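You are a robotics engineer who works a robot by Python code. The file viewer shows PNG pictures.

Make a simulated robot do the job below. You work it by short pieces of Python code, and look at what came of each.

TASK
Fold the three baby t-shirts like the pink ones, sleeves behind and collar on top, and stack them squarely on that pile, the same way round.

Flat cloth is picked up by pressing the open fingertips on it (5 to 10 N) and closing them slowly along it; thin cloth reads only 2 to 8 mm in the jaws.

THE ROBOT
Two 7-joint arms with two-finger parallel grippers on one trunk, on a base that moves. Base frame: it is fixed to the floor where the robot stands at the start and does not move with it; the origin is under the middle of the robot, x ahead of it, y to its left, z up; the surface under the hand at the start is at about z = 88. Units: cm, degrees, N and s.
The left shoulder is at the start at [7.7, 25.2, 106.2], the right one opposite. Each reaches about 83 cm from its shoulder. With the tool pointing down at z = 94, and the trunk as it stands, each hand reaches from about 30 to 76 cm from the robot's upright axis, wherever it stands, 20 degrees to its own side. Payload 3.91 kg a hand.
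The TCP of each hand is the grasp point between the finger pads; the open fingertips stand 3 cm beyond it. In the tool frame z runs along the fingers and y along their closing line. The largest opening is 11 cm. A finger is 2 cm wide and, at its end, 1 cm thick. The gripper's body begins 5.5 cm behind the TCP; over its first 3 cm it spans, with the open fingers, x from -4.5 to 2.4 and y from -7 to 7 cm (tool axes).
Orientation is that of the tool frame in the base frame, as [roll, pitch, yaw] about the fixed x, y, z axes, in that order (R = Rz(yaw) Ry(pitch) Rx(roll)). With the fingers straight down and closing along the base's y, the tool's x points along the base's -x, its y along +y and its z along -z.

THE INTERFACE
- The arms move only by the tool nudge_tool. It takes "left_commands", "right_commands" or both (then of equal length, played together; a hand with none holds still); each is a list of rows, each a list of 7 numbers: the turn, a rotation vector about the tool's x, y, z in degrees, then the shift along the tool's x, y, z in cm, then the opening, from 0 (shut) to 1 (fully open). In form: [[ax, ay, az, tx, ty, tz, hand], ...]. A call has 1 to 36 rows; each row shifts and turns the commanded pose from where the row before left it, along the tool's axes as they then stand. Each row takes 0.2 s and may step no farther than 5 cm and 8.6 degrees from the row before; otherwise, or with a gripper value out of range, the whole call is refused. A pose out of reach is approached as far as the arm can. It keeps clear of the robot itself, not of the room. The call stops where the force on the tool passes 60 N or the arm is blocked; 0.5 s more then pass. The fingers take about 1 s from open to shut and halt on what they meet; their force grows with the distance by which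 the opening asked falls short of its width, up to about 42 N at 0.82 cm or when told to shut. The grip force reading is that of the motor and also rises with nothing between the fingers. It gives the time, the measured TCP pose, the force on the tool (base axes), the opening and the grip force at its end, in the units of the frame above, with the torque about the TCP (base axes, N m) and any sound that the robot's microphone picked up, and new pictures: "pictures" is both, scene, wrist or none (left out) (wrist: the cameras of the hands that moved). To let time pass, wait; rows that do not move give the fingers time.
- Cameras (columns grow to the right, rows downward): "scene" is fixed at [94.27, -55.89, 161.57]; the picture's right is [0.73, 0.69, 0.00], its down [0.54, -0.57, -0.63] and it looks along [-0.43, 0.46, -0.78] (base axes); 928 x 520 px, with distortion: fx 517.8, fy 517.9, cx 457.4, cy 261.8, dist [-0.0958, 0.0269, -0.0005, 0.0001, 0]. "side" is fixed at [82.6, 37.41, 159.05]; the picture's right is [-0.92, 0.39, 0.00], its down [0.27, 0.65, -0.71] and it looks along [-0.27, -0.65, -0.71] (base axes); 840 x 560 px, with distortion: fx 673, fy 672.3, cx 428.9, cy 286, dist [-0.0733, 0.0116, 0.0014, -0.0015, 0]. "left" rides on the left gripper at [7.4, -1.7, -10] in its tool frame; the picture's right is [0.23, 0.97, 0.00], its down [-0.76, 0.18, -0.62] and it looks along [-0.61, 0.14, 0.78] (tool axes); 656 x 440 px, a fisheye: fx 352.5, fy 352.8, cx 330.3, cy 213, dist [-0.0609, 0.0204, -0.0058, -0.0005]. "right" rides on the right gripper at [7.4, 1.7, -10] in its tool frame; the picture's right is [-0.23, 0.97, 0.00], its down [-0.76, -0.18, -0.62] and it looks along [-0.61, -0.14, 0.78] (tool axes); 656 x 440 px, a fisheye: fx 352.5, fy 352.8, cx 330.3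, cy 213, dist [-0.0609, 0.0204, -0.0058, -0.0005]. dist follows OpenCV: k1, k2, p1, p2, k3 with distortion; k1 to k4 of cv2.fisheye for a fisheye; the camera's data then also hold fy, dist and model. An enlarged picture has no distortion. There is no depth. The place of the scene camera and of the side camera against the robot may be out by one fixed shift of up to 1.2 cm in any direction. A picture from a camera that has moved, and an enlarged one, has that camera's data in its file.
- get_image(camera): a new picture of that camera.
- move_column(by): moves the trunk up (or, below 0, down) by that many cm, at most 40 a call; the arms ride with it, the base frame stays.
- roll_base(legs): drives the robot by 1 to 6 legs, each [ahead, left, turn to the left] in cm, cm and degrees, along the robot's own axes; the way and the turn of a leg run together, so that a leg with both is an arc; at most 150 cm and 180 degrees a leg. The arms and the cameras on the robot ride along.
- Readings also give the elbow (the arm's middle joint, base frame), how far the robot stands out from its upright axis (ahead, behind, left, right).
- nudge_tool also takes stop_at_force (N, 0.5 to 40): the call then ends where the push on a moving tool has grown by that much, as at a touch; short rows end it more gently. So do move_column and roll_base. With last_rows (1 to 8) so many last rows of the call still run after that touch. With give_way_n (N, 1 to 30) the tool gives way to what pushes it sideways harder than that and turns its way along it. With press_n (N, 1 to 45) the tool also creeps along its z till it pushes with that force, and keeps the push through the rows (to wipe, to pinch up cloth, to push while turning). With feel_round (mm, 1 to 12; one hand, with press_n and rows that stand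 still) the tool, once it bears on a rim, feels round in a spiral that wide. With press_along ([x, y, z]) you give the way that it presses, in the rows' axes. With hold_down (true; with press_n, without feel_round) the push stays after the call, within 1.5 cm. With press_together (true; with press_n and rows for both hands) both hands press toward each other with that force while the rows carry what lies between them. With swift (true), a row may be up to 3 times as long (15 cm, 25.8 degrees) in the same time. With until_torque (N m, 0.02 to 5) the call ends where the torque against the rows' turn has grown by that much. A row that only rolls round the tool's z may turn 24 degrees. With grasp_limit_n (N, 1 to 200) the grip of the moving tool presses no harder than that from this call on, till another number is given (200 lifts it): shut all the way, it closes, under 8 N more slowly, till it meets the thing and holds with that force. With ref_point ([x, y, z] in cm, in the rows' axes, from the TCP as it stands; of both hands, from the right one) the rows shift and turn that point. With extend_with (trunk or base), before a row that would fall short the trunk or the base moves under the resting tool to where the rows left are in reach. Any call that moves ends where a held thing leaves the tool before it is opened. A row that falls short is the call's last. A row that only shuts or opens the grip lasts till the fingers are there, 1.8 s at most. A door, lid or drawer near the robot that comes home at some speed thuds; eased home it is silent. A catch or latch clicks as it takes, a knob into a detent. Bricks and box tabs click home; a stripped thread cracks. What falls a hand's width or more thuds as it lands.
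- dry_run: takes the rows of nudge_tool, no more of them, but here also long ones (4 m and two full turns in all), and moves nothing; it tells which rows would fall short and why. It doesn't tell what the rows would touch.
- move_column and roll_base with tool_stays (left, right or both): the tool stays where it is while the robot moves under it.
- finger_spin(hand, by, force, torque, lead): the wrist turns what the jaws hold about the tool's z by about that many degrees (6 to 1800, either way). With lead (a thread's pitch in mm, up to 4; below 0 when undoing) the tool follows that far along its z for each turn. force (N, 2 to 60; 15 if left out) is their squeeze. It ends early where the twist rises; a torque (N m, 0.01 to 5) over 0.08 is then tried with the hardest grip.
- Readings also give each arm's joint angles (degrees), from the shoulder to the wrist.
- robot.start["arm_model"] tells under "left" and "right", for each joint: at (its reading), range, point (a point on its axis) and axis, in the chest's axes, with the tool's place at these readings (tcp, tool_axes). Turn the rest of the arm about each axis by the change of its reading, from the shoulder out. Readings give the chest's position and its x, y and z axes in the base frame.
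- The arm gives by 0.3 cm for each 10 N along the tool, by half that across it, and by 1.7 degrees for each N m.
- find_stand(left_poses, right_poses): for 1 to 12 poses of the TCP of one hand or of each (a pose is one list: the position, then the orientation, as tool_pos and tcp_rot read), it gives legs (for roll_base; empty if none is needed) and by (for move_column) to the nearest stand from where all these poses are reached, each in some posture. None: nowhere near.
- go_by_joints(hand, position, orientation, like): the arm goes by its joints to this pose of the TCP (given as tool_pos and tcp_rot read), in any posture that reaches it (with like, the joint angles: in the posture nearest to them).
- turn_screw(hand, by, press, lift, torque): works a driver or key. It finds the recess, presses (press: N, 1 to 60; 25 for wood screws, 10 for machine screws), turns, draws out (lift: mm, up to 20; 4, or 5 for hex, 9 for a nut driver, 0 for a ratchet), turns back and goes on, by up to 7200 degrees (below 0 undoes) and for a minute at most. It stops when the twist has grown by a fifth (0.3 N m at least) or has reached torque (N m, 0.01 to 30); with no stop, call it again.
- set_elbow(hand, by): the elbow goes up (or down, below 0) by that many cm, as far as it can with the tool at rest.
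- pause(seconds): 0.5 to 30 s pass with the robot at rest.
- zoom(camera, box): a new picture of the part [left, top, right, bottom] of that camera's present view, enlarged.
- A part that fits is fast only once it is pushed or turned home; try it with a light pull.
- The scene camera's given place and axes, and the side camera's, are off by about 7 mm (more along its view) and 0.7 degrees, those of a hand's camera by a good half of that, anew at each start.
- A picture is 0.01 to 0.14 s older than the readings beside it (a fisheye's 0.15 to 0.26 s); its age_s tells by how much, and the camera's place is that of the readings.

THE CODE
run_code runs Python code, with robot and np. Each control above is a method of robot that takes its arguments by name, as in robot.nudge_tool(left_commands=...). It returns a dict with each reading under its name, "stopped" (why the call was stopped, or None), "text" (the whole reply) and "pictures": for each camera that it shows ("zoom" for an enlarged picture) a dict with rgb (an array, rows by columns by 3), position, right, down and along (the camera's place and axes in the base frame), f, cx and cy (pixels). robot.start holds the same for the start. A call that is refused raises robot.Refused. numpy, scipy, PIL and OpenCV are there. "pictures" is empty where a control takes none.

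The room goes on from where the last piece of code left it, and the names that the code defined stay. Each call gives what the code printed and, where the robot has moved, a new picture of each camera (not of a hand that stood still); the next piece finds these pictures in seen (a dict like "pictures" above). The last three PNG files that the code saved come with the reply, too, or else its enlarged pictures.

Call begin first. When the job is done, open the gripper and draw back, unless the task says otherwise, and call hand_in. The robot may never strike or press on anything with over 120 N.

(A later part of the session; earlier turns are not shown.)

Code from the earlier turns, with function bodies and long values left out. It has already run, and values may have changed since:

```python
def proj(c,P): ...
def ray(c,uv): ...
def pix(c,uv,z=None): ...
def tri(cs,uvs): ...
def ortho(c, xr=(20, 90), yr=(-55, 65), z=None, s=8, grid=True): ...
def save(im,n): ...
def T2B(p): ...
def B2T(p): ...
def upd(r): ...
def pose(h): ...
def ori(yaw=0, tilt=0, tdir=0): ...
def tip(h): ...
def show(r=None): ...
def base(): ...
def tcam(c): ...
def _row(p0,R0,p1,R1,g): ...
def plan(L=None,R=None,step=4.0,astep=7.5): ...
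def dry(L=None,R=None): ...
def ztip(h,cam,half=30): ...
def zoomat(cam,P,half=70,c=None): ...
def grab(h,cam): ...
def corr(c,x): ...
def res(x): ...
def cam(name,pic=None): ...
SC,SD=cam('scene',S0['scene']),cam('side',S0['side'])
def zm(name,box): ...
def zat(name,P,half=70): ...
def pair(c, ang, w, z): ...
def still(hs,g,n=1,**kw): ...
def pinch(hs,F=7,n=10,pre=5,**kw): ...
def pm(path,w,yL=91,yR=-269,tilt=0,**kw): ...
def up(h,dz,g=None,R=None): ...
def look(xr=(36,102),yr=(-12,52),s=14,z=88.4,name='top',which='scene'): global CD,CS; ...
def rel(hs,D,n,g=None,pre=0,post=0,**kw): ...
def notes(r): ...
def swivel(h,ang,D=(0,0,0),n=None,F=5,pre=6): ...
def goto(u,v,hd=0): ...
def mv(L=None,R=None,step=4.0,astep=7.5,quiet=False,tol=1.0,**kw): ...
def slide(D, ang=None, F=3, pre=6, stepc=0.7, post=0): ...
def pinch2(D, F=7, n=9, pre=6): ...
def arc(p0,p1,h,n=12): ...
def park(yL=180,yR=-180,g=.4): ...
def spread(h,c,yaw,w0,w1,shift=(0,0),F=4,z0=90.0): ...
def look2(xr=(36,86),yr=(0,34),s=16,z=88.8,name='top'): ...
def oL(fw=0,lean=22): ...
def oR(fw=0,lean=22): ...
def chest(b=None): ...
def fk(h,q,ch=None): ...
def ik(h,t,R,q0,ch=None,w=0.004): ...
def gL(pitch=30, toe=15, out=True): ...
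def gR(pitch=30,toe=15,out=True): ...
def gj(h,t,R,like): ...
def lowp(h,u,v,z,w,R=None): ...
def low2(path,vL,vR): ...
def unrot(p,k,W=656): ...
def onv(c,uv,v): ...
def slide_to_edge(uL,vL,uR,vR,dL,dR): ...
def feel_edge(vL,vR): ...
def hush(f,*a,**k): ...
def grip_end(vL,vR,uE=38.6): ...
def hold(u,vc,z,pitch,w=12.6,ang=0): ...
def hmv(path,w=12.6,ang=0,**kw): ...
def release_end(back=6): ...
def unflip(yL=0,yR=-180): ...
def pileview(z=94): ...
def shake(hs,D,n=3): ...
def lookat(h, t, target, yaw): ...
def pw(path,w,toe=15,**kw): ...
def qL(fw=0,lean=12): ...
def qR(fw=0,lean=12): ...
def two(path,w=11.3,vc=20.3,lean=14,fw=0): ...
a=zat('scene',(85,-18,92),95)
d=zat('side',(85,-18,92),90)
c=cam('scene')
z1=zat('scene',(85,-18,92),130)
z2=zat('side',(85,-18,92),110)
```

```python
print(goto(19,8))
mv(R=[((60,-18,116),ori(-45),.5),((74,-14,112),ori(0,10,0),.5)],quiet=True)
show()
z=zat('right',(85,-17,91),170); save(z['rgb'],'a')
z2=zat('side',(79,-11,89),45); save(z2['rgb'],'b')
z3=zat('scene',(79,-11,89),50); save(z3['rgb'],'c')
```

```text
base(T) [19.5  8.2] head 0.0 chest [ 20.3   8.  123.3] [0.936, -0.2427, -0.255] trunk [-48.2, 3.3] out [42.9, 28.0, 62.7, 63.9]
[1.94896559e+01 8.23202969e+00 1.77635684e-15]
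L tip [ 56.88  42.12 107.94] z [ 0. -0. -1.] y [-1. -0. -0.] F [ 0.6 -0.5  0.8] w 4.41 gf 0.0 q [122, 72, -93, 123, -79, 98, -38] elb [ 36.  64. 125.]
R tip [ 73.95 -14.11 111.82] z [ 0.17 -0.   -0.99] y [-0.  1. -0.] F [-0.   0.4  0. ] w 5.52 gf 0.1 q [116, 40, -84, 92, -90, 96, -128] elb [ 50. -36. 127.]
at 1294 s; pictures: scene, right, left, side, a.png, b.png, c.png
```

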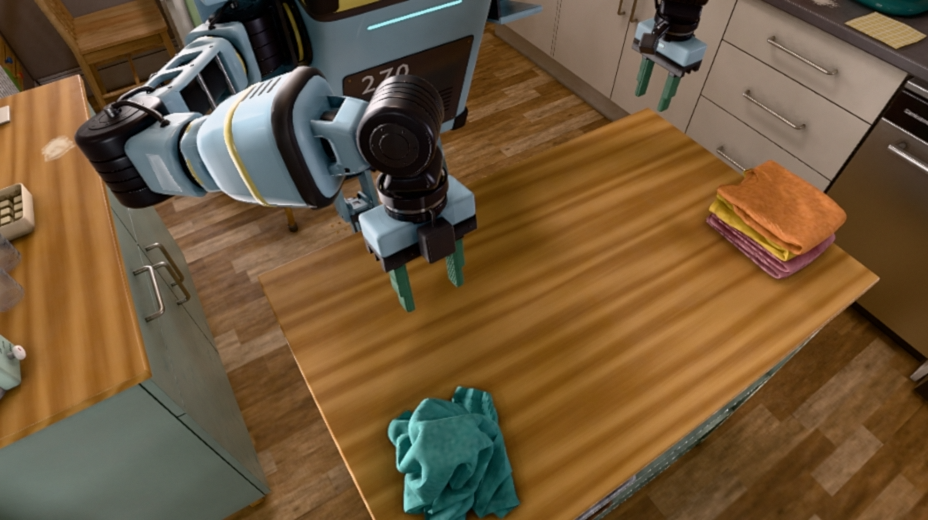

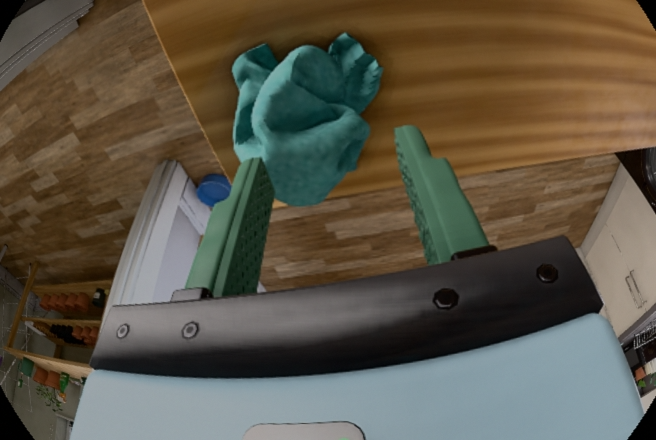

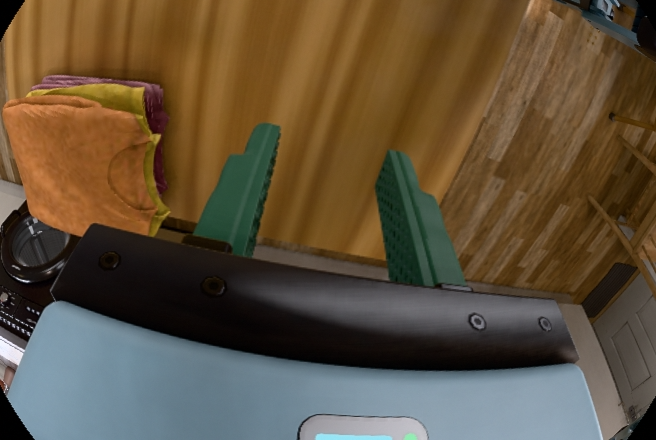

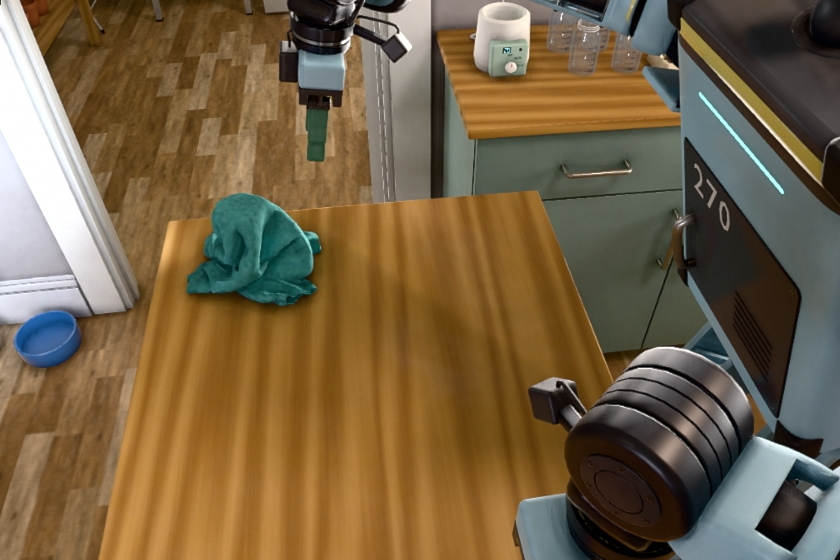

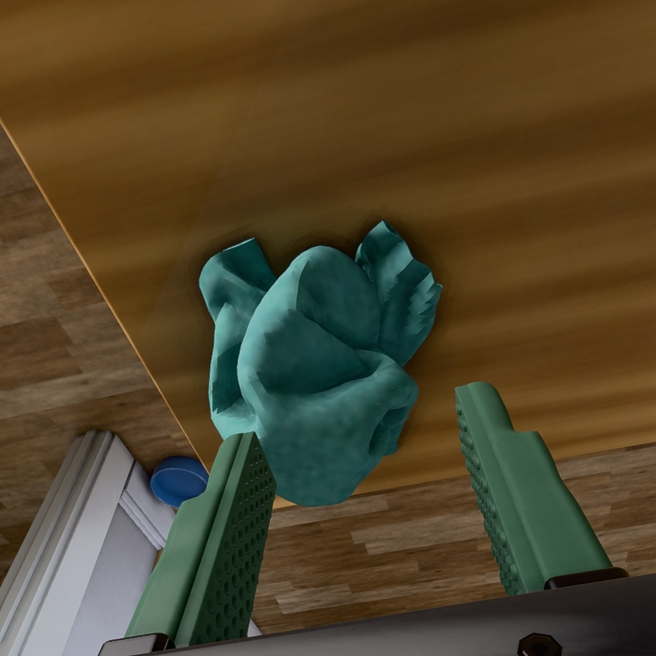

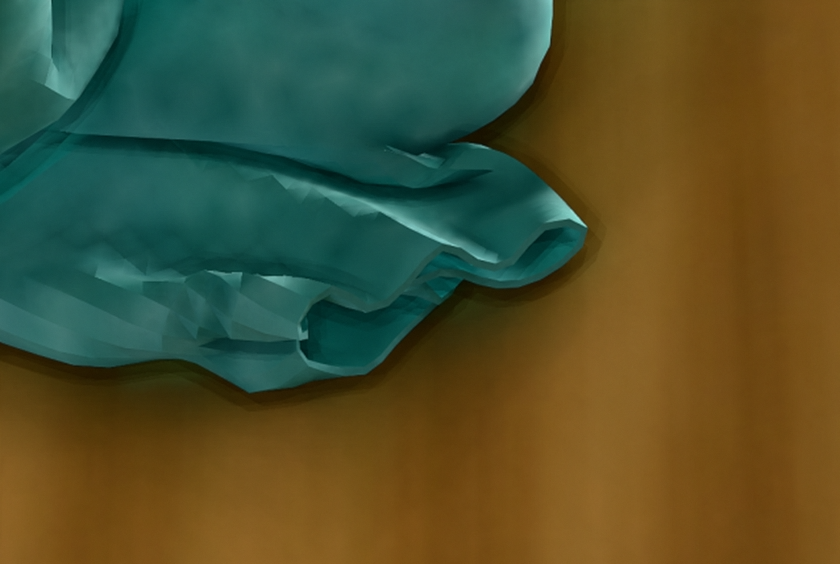

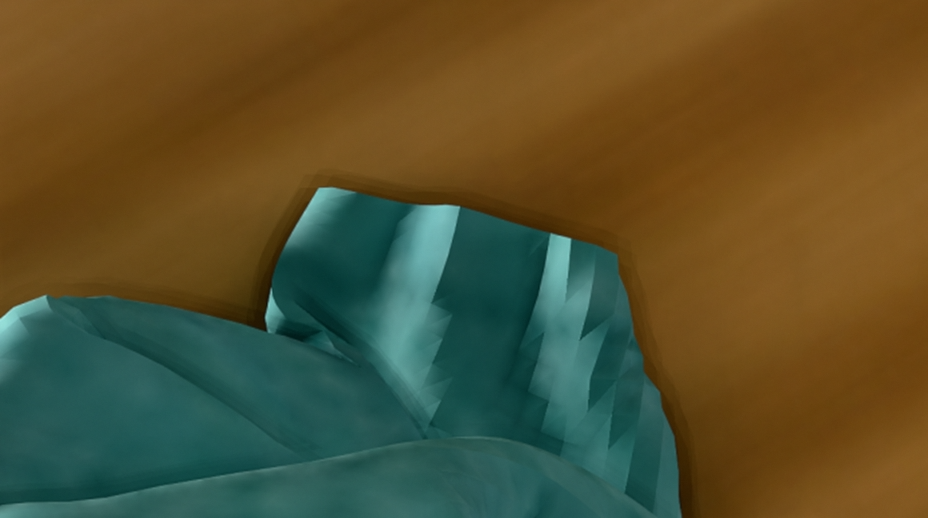

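```python
print(tri([z,z2,z3],[(383,221),(585,228),(320,188)]))
print(tri([z,z2,z3],[(441,285),(365,373),(617,253)]))
print(pix(z3,[(320,188),(617,253),(680,440),(268,320)],88.8))
im=ortho(z,(68,98),(-32,-2),89,24); save(im,'a')
```

```text
(array([ 76.51792477, -12.20315627,  88.76974436]), [0.0981175560869822, 0.0965094509249182, 0.12682692813625857])
(array([80.37031288, -9.0274046 , 89.63627585]), [0.4796294384261307, 0.49448717108705137, 0.029056339142132195])
[[ 76.45307505 -12.31180218  88.8       ]
 [ 80.10522773  -8.80328009  88.8       ]
 [ 83.28544439  -9.79823197  88.8       ]
 [ 77.94101931 -14.29267468  88.8       ]]
at 1294 s; pictures: a.png
```

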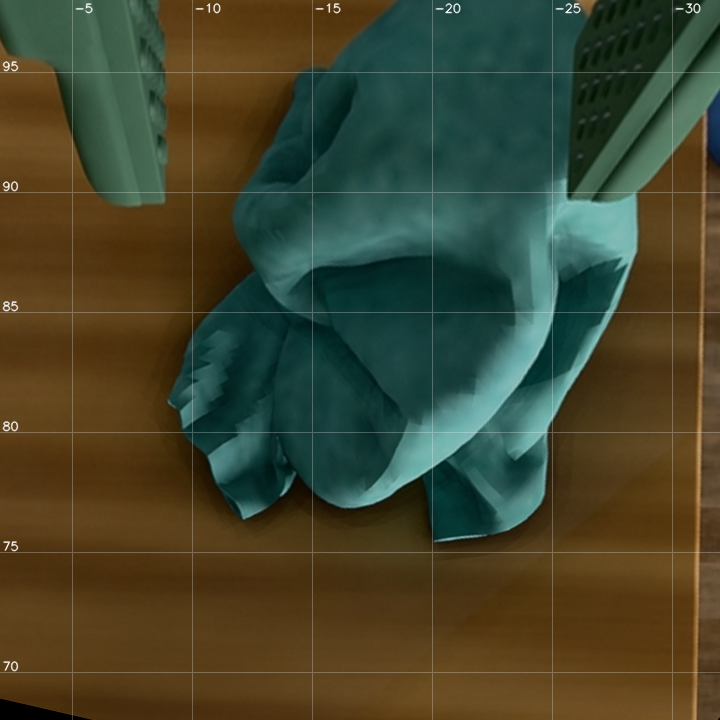

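```python
Rr=ori(-50,10,-40)
mv(R=[((78,-10,100),Rr,.62),((78.8,-11.0,92),),((78.9,-11.1,89.8),)],step=2,quiet=True)
pinch2({'R':(0,0)},F=6,n=9,pre=8)
mv(R=[up('R',3),((74,-6,98),)],step=1.5)
```

```text
L tip [ 56.84  42.14 107.95] z [ 0. -0. -1.] y [-1. -0. -0.] F [-0.3  0.2 -0.1] w 4.41 gf 0.0 q [122, 72, -93, 123, -80, 97, -39] elb [ 36.  64. 125.]
R tip [ 79.28 -11.12  88.29] z [ 0.14 -0.11 -0.98] y [0.77 0.64 0.03] F [-0.4 -1.4  6.2] w 0.8 gf 4.2 q [96, 25, -95, 71, -106, 78, -81] elb [ 54. -29. 116.]
L tip [ 56.89  42.14 107.93] z [ 0. -0. -1.] y [-1. -0.  0.] F [ 0.5 -0.6 -0.1] w 4.41 gf 0.0 q [122, 72, -93, 123, -80, 97, -39] elb [ 36.  64. 125.]
R tip [74.02 -6.17 97.62] z [ 0.14 -0.11 -0.98] y [0.77 0.64 0.03] F [ 0.2  0.5 -0.3] w 0.76 gf 3.7 q [104, 26, -91, 88, -102, 89, -68] elb [ 54. -29. 121.]
at 1311 s; pictures: scene, right, side
```

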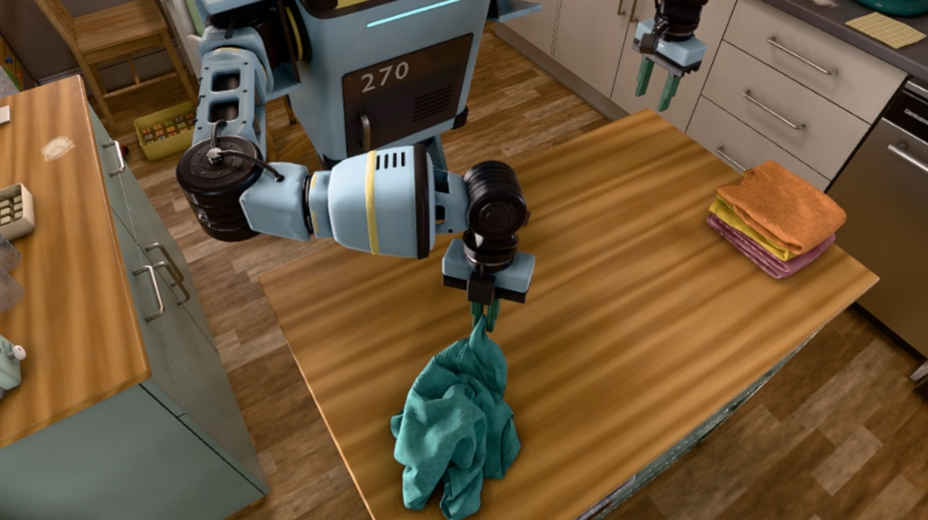

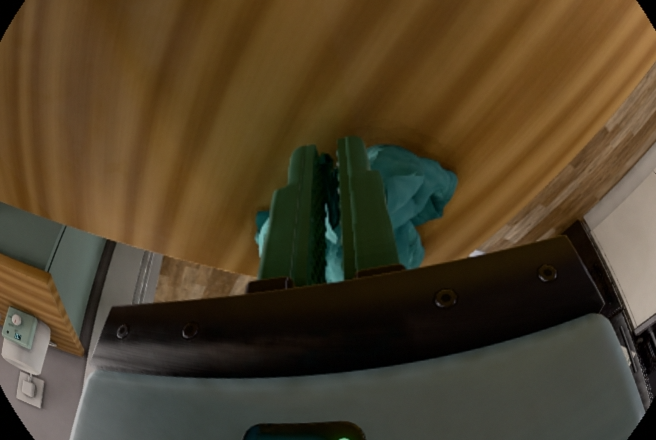

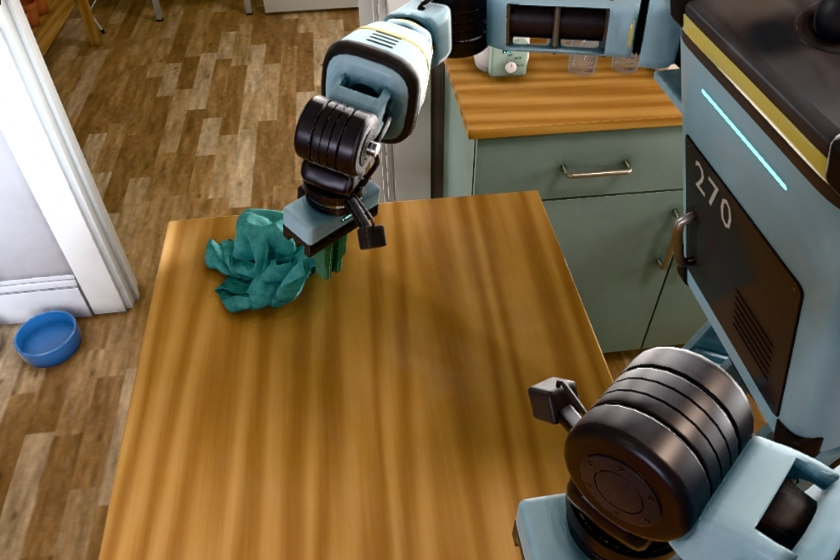

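```python
mv(R=[((73,-3,110),),((70,0,122),ori(-50,20,10))],step=2,quiet=True)
print(goto(9,16))
mv(R=[((62,8,137),ori(-50,35,20))],step=2)
a=zat('scene',(62,8,112),200); save(a['rgb'],'a')
b=zat('side',(62,8,112),260); save(b['rgb'],'b')
```

```text
base(T) [ 9.3 15.7] head 0.0 chest [ 10.4  15.8 122.6] [0.9298, -0.2409, -0.2782] trunk [-47.5, 3.9] out [53.2, 28.0, 62.7, 43.7]
[9.25920251e+00 1.57190066e+01 1.77635684e-15]
L tip [ 46.33  49.7  107.8 ] z [ 0. -0. -1.] y [-1. -0.  0.] F [-0.1  0.1 -0.3] w 4.41 gf 0.1 q [122, 72, -93, 123, -80, 97, -39] elb [ 25.  72. 125.]
R tip [ 61.81   7.94 137.03] z [ 0.54  0.2  -0.82] y [0.61 0.59 0.54] F [-0.1 -0.  -0.3] w 0.54 gf 41.0 q [133, 23, -68, 83, -93, 99, -67] elb [ 40. -20. 137.]
at 1322 s; pictures: scene, right, left, side, a.png, b.png
```

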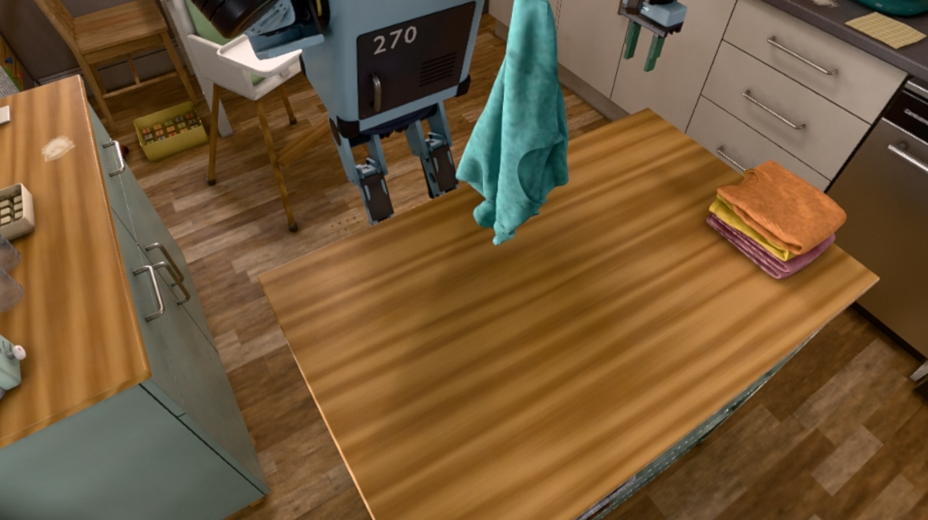

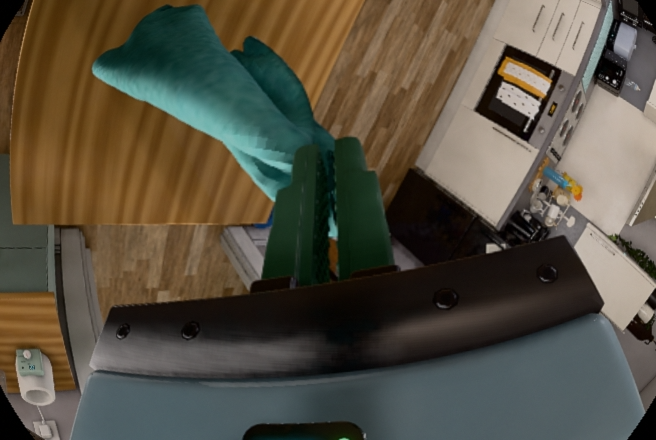

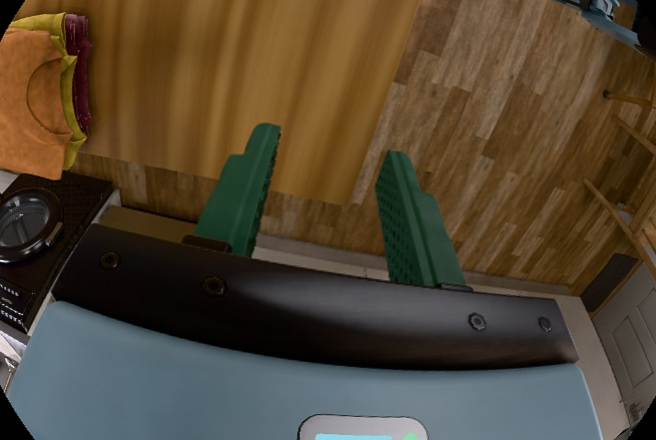

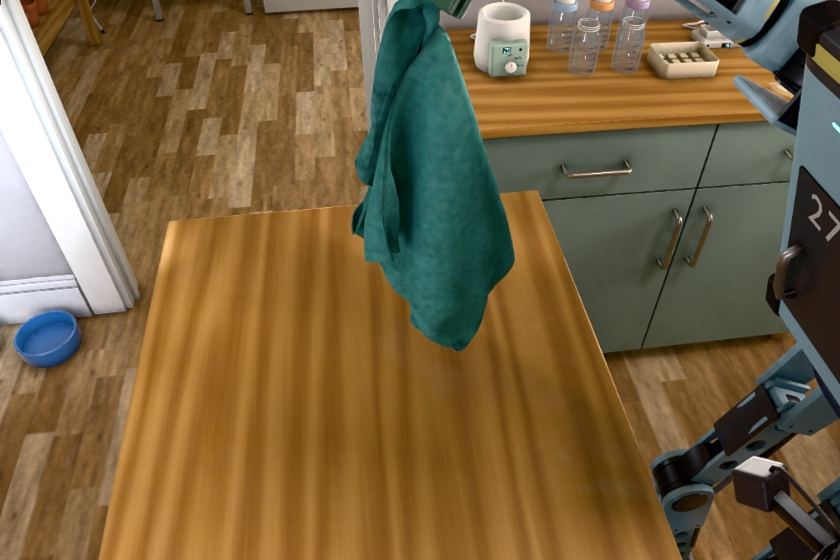

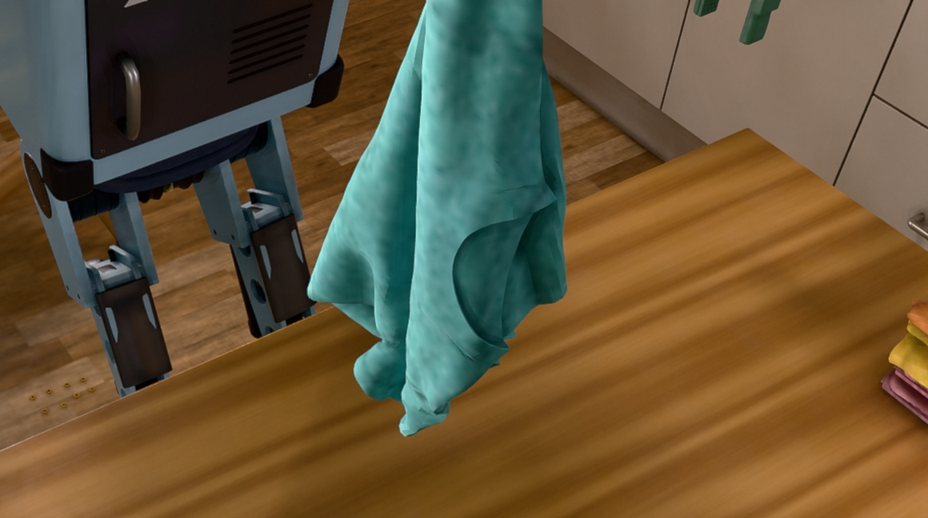

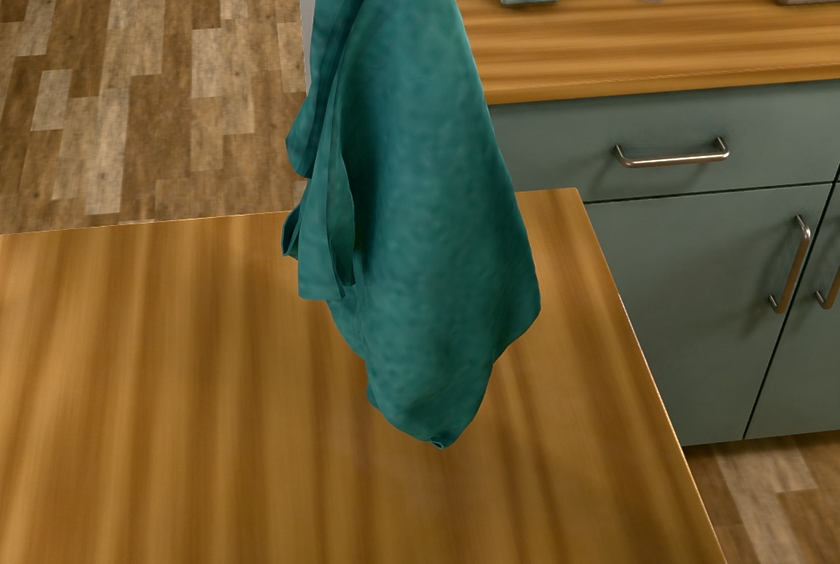

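```python
dry(L=[((52,40,112),ori(90,30,-90)),((60,28,106),ori(90,80,-90),.45)])
mv(L=[((52,40,112),ori(90,30,-90)),((60,28,106),ori(90,80,-90),.45)],quiet=True); show()
a=zat('scene',(66,10,110),100); save(a['rgb'],'a')
b=zat('side',(66,10,110),150); save(b['rgb'],'b')
c=zat('left',(66,10,110),170); save(c['rgb'],'c')
```

```text
every row is in reach
L tip [ 60.01  27.97 106.07] z [ 0.   -0.98 -0.17] y [-1. -0. -0.] F [-0.  -0.2 -0.1] w 4.89 gf 0.1 q [82, 52, -75, 89, -23, 54, -89] elb [ 34.  65. 113.]
R tip [ 61.71   7.97 137.05] z [ 0.54  0.2  -0.82] y [0.61 0.59 0.54] F [-0.5  0.3 -0.6] w 0.54 gf 41.4 q [133, 23, -68, 83, -93, 99, -67] elb [ 40. -20. 137.]
at 1325 s; pictures: scene, left, side, a.png, b.png, c.png
```

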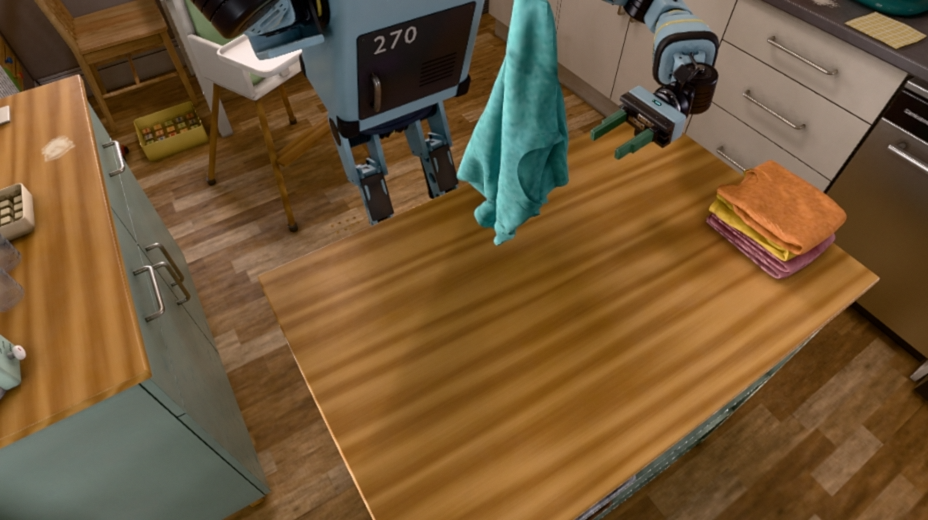

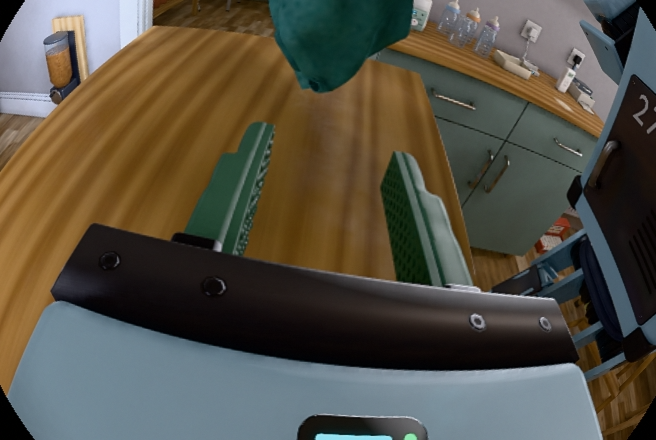

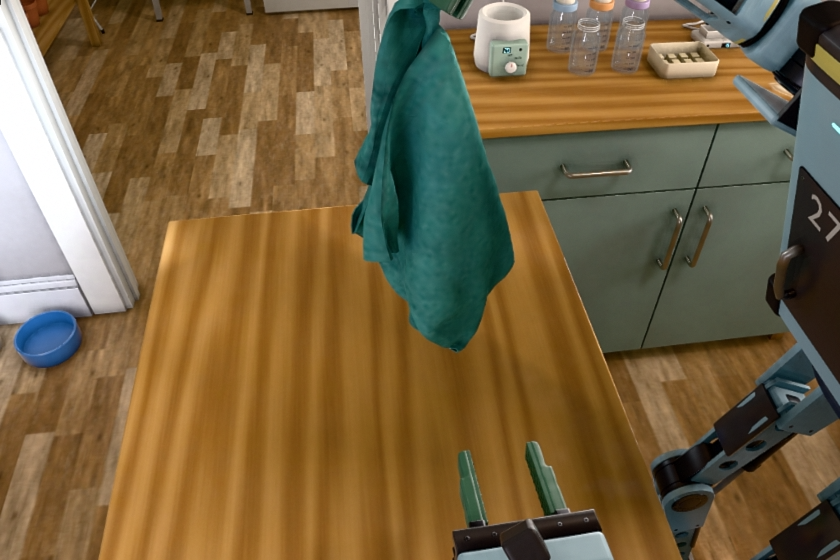

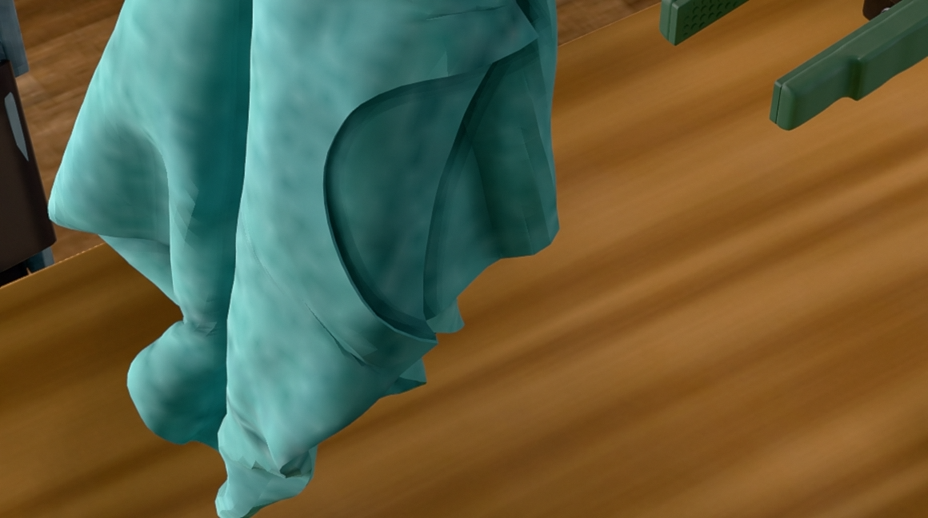

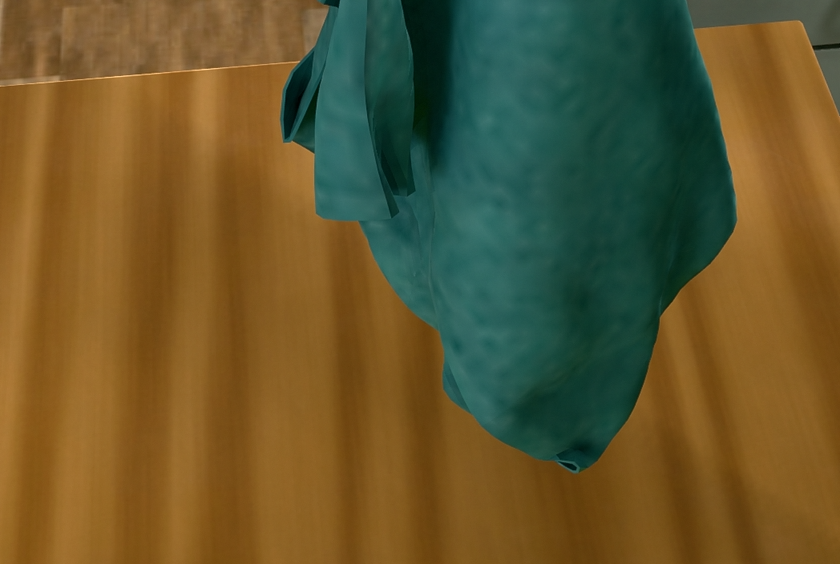

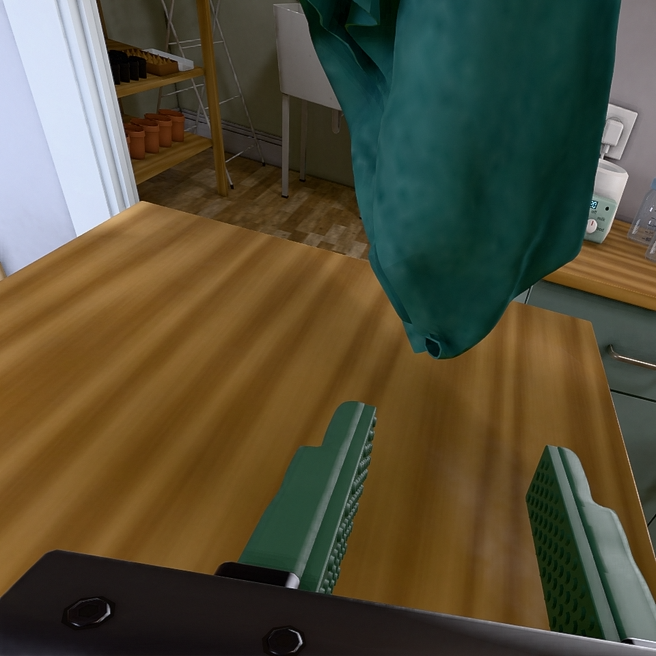

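```python
print('low tip',tri([a,b],[(437,340),(285,141)]))
print('hem',tri([a,b],[(557,232),(575,470)]), tri([a,b],[(463,327),(575,470)]), tri([b,c],[(575,470),(437,357)]))
print('x',tri([a,b],[(426,380),(320,215)]),tri([a,b],[(426,380),(285,141)]),tri([a,b],[(463,327),(320,215)]))
b2=zat('side',(66,8,120),110); save(b2['rgb'],'b')
a2=zat('scene',(66,8,115),150); save(a2['rgb'],'a')
```

```text
low tip (array([ 70.3760599 ,   5.02543619, 113.11973105]), [0.020215939743446137, 0.020215939743432092])
hem (array([ 62.35156069,  16.92427654, 106.11617854]), [1.0173267714054117, 1.0173267714054008]) (array([ 61.68782984,  13.95152228, 102.45746636]), [0.9452539071672237, 0.9452539071672089]) (array([ 60.46317022,  11.68379706, 100.35594563]), [0.0013536455686261953, 0.001353645568616898])
x (array([ 69.37584893,   5.89004955, 110.07234092]), [0.02832038287100185, 0.02832038287101211]) (array([ 70.6164662 ,   4.29250881, 112.32352179]), [0.24678845706410454, 0.24678845706410207]) (array([ 69.29578576,   7.27347099, 111.42169548]), [0.13517365585884047, 0.13517365585884342])
at 1325 s; pictures: b.png, a.png
```

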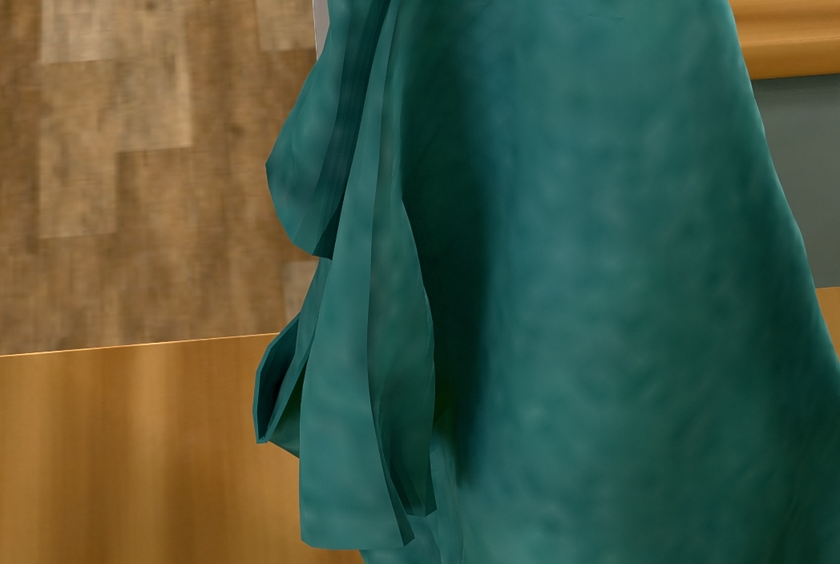

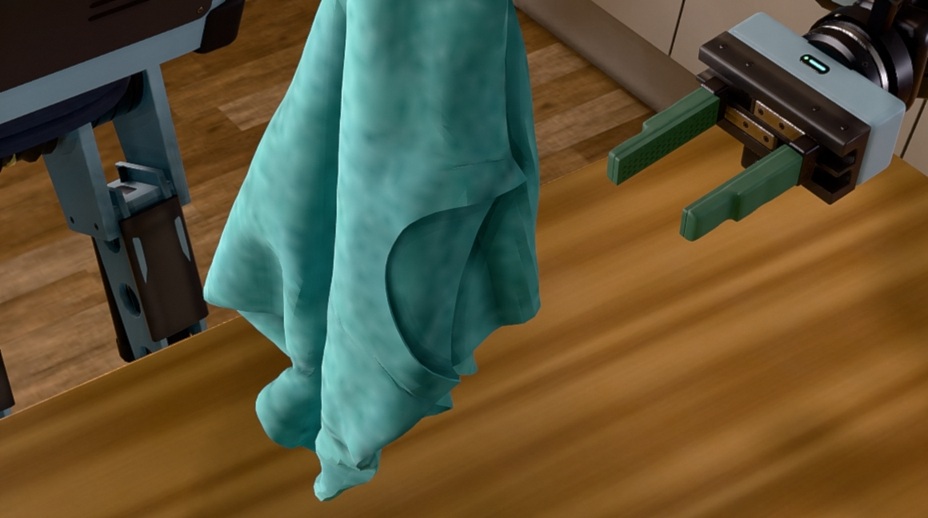

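```python
mv(L=[((71,26,120),ori(90,86,-90),.45)],quiet=True); show()
c=cam('left'); save(c['rgb'],'b')
c=zat('left',(68,8,116),150); save(c['rgb'],'c')
```

```text
L tip [ 71.03  26.05 120.07] z [-0.   -1.   -0.07] y [-1.  0.  0.] F [ 0.5  0.  -0.2] w 4.89 gf 0.1 q [98, 33, -72, 57, -20, 69, -81] elb [ 41.  57. 119.]
R tip [ 61.72   7.97 137.04] z [ 0.54  0.2  -0.82] y [0.61 0.59 0.54] F [-0.7 -0.3 -0.3] w 0.54 gf 41.4 q [133, 23, -68, 83, -93, 99, -67] elb [ 40. -20. 137.]
at 1328 s; pictures: scene, left, side, b.png, c.png
```

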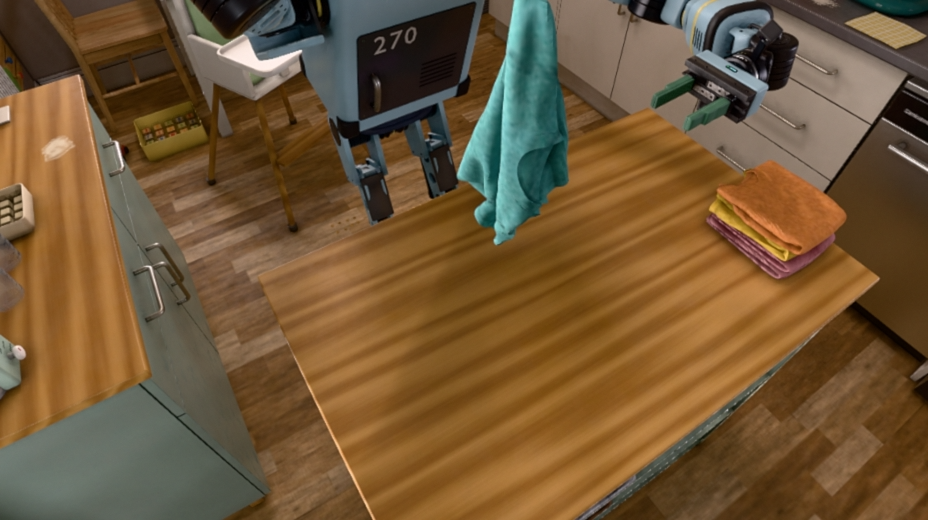

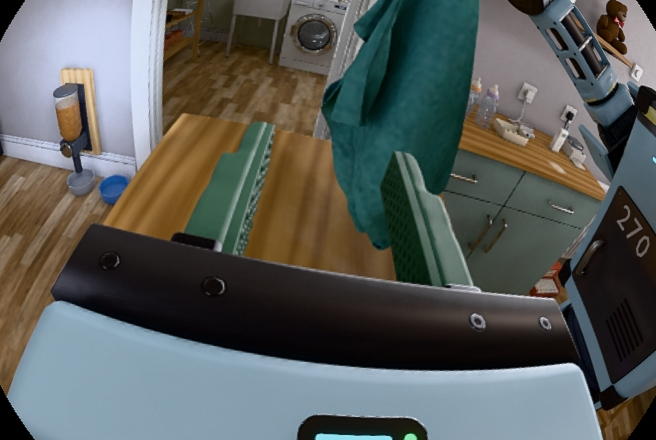

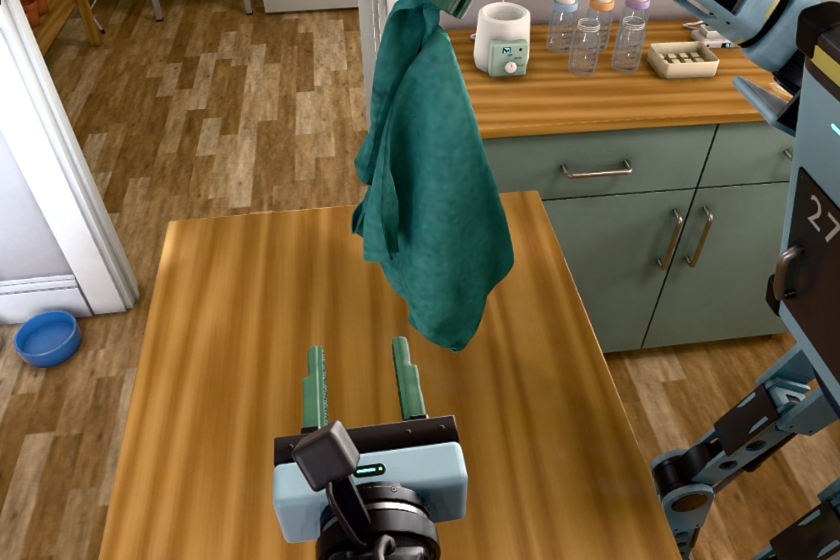

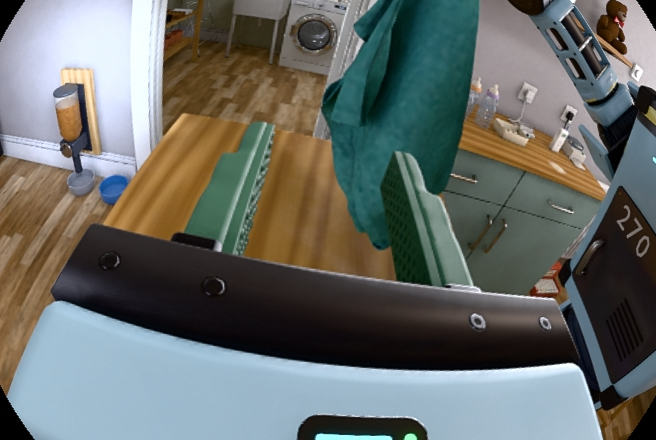

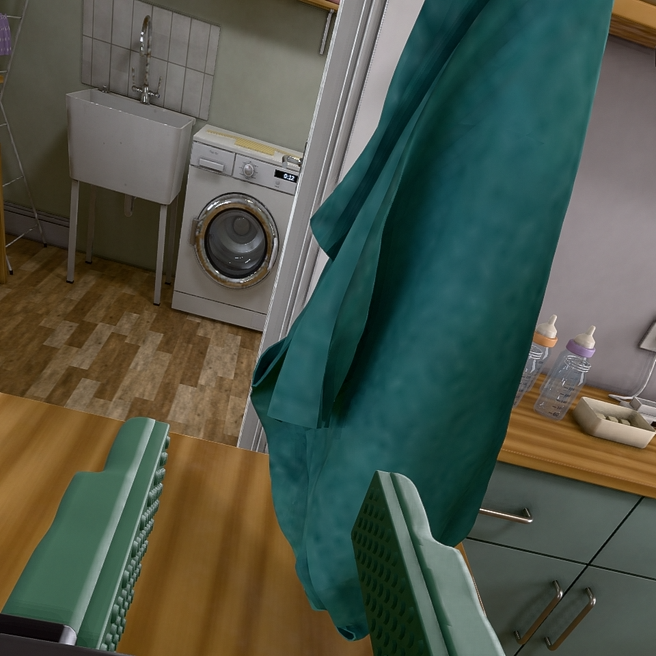

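```python
mv(L=[((66,32,116),ori(90,86,-90),.45)],quiet=True)
dry(R=[((60,6,137),ori(0,35,70))])
mv(R=[((60,6,137),ori(0,35,70))],astep=3,quiet=True); upd(robot.pause(seconds=2)); show()
a=zat('scene',(63,12,113),130); save(a['rgb'],'a')
b=zat('side',(63,12,113),150); save(b['rgb'],'b')
c=zat('left',(63,12,113),120); save(c['rgb'],'c')
```

```text
every row is in reach
L tip [ 66.08  31.95 115.96] z [-0.   -1.   -0.07] y [-1.  0. -0.] F [-0.2 -0.3  0.5] w 4.89 gf 0.1 q [90, 46, -70, 72, -19, 68, -84] elb [ 37.  63. 116.]
R tip [ 60.23   5.85 137.  ] z [ 0.2   0.54 -0.82] y [-0.06  0.84  0.54] F [-0.3  0.2 -0.2] w 0.53 gf 40.5 q [124, 26, -56, 74, -75, 100, -120] elb [ 41. -22. 133.]
at 1336 s; pictures: scene, right, left, side, a.png, b.png, c.png
```

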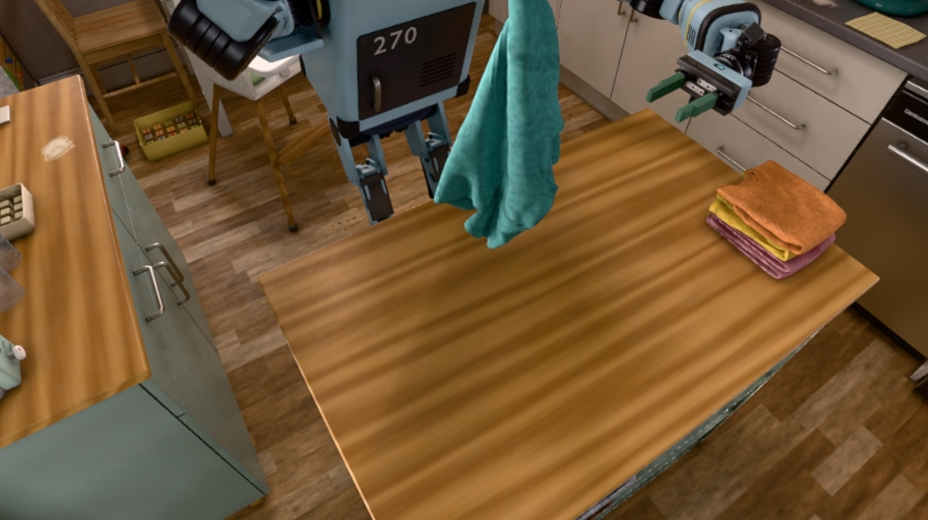

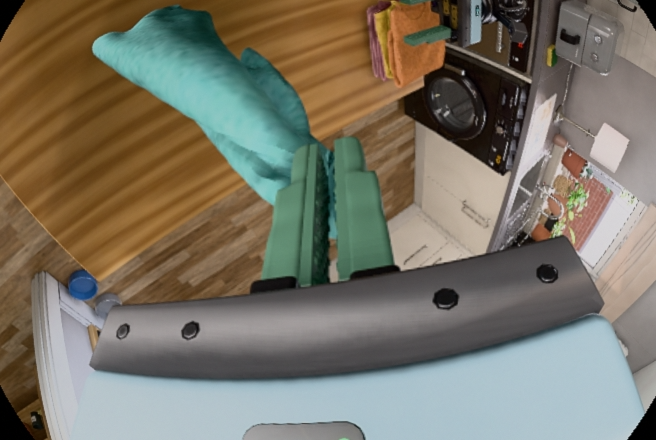

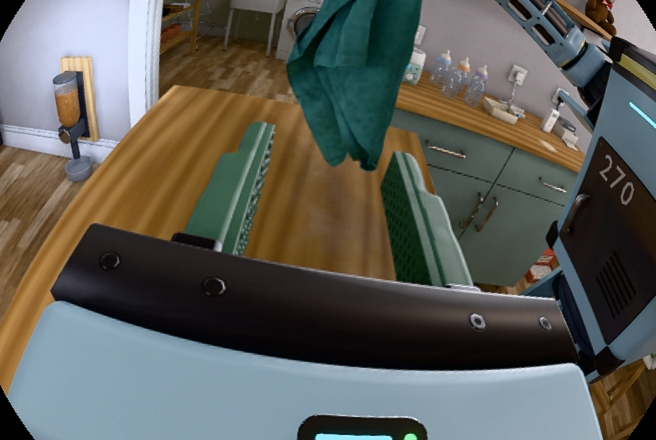

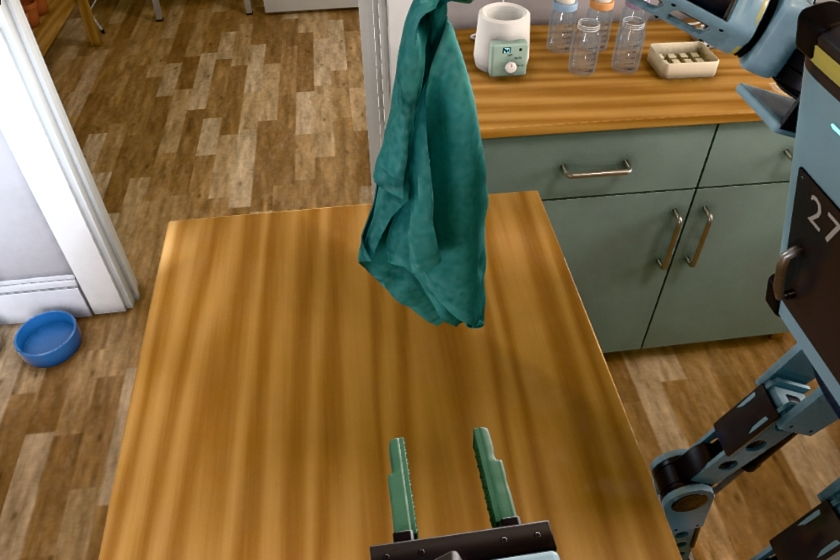

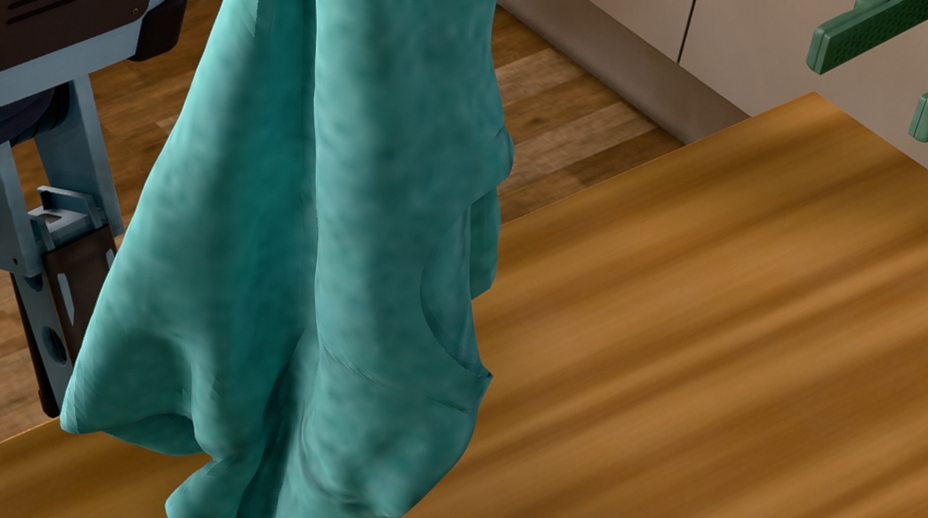

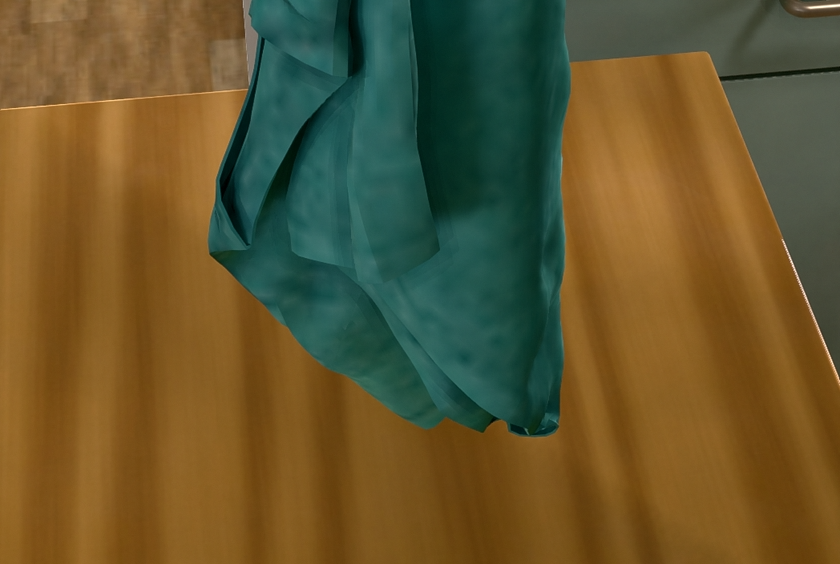

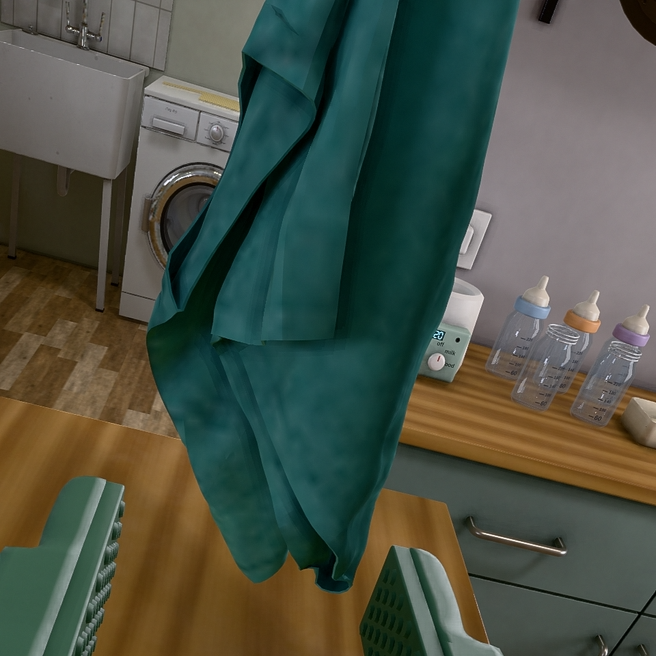

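```python
print('up tip',tri([b,c],[(348,75),(318,100)]))
print('low tip',tri([b,c],[(248,247),(181,309)]), tri([a,b,c],[(492,376),(248,247),(181,309)]))
print('bulge',tri([b,c],[(210,254),(148,335)]), tri([a,c],[(475,412),(148,335)]))
print('flap',tri([b,c],[(292,254),(212,335)]), tri([b,c],[(440,250),(335,338)]))
print('sleeve end',tri([b,c],[(428,428),(255,580)]))
# silhouette pairs scene/left
def sil(ca,pa,cb,pb):
    pb=np.array(pb,float); t=np.linspace(0,len(pb)-1,200); Q=np.c_[np.interp(t,range(len(pb)),pb[:,0]),np.interp(t,range(len(pb)),pb[:,1])]
    for p in pa:
        r=[tri([ca,cb],[p,q]) for q in Q]; i=np.argmin([x[1][0] for x in r]); print(p,Q[i].round(0),r[i][0].round(1),round(r[i][1][0],2))
sil(a,[(480,402),(472,435),(455,462),(425,495),(405,515)],c,[(160,290),(148,335),(155,385),(185,450),(200,490),(225,545),(250,580)])
a2=zat('scene',(66,11,110),60); save(a2['rgb'],'a')
c2=zat('left',(66,11,110),55); save(c2['rgb'],'c')
```

```text
up tip (array([ 65.1767525 ,  11.25957525, 121.74057189]), [0.024458391974479174, 0.024458391974476346])
low tip (array([ 68.71943406,   9.81338704, 113.52426229]), [0.0008208977056034725, 0.0008208977056297234]) (array([ 68.75179561,   9.12982804, 113.1006448 ]), [0.10807793229053335, 0.1603412127469785, 0.20126824583582834])
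bulge (array([ 70.06636579,   7.69438338, 111.40920632]), [0.00047117951672504563, 0.00047117951673894445]) (array([ 69.65334321,   8.12272721, 111.7929943 ]), [0.4403015344870881, 0.4403015344870727])
flap (array([ 67.21127624,   9.51377054, 112.69259119]), [0.021585444235385713, 0.021585444235403706]) (array([ 62.35673195,  12.06190492, 114.56687519]), [0.04971265933082781, 0.0497126593308241])
sleeve end (array([61.69604033,  5.15699128, 97.59943059]), [0.07529572179157104, 0.07529572179157118])
(480, 402) [159. 294.] [ 69.8   7.6 113.2] 0.0
(472, 435) [217. 527.] [ 65.4  12.3 105. ] 0.0
(455, 462) [177. 433.] [ 68.    8.8 107.6] 0.0
(425, 495) [153. 372.] [ 69.7   5.6 109. ] 0.0
(405, 515) [157. 390.] [ 69.4   5.  107.9] 0.0
at 1336 s; pictures: a.png, c.png
```

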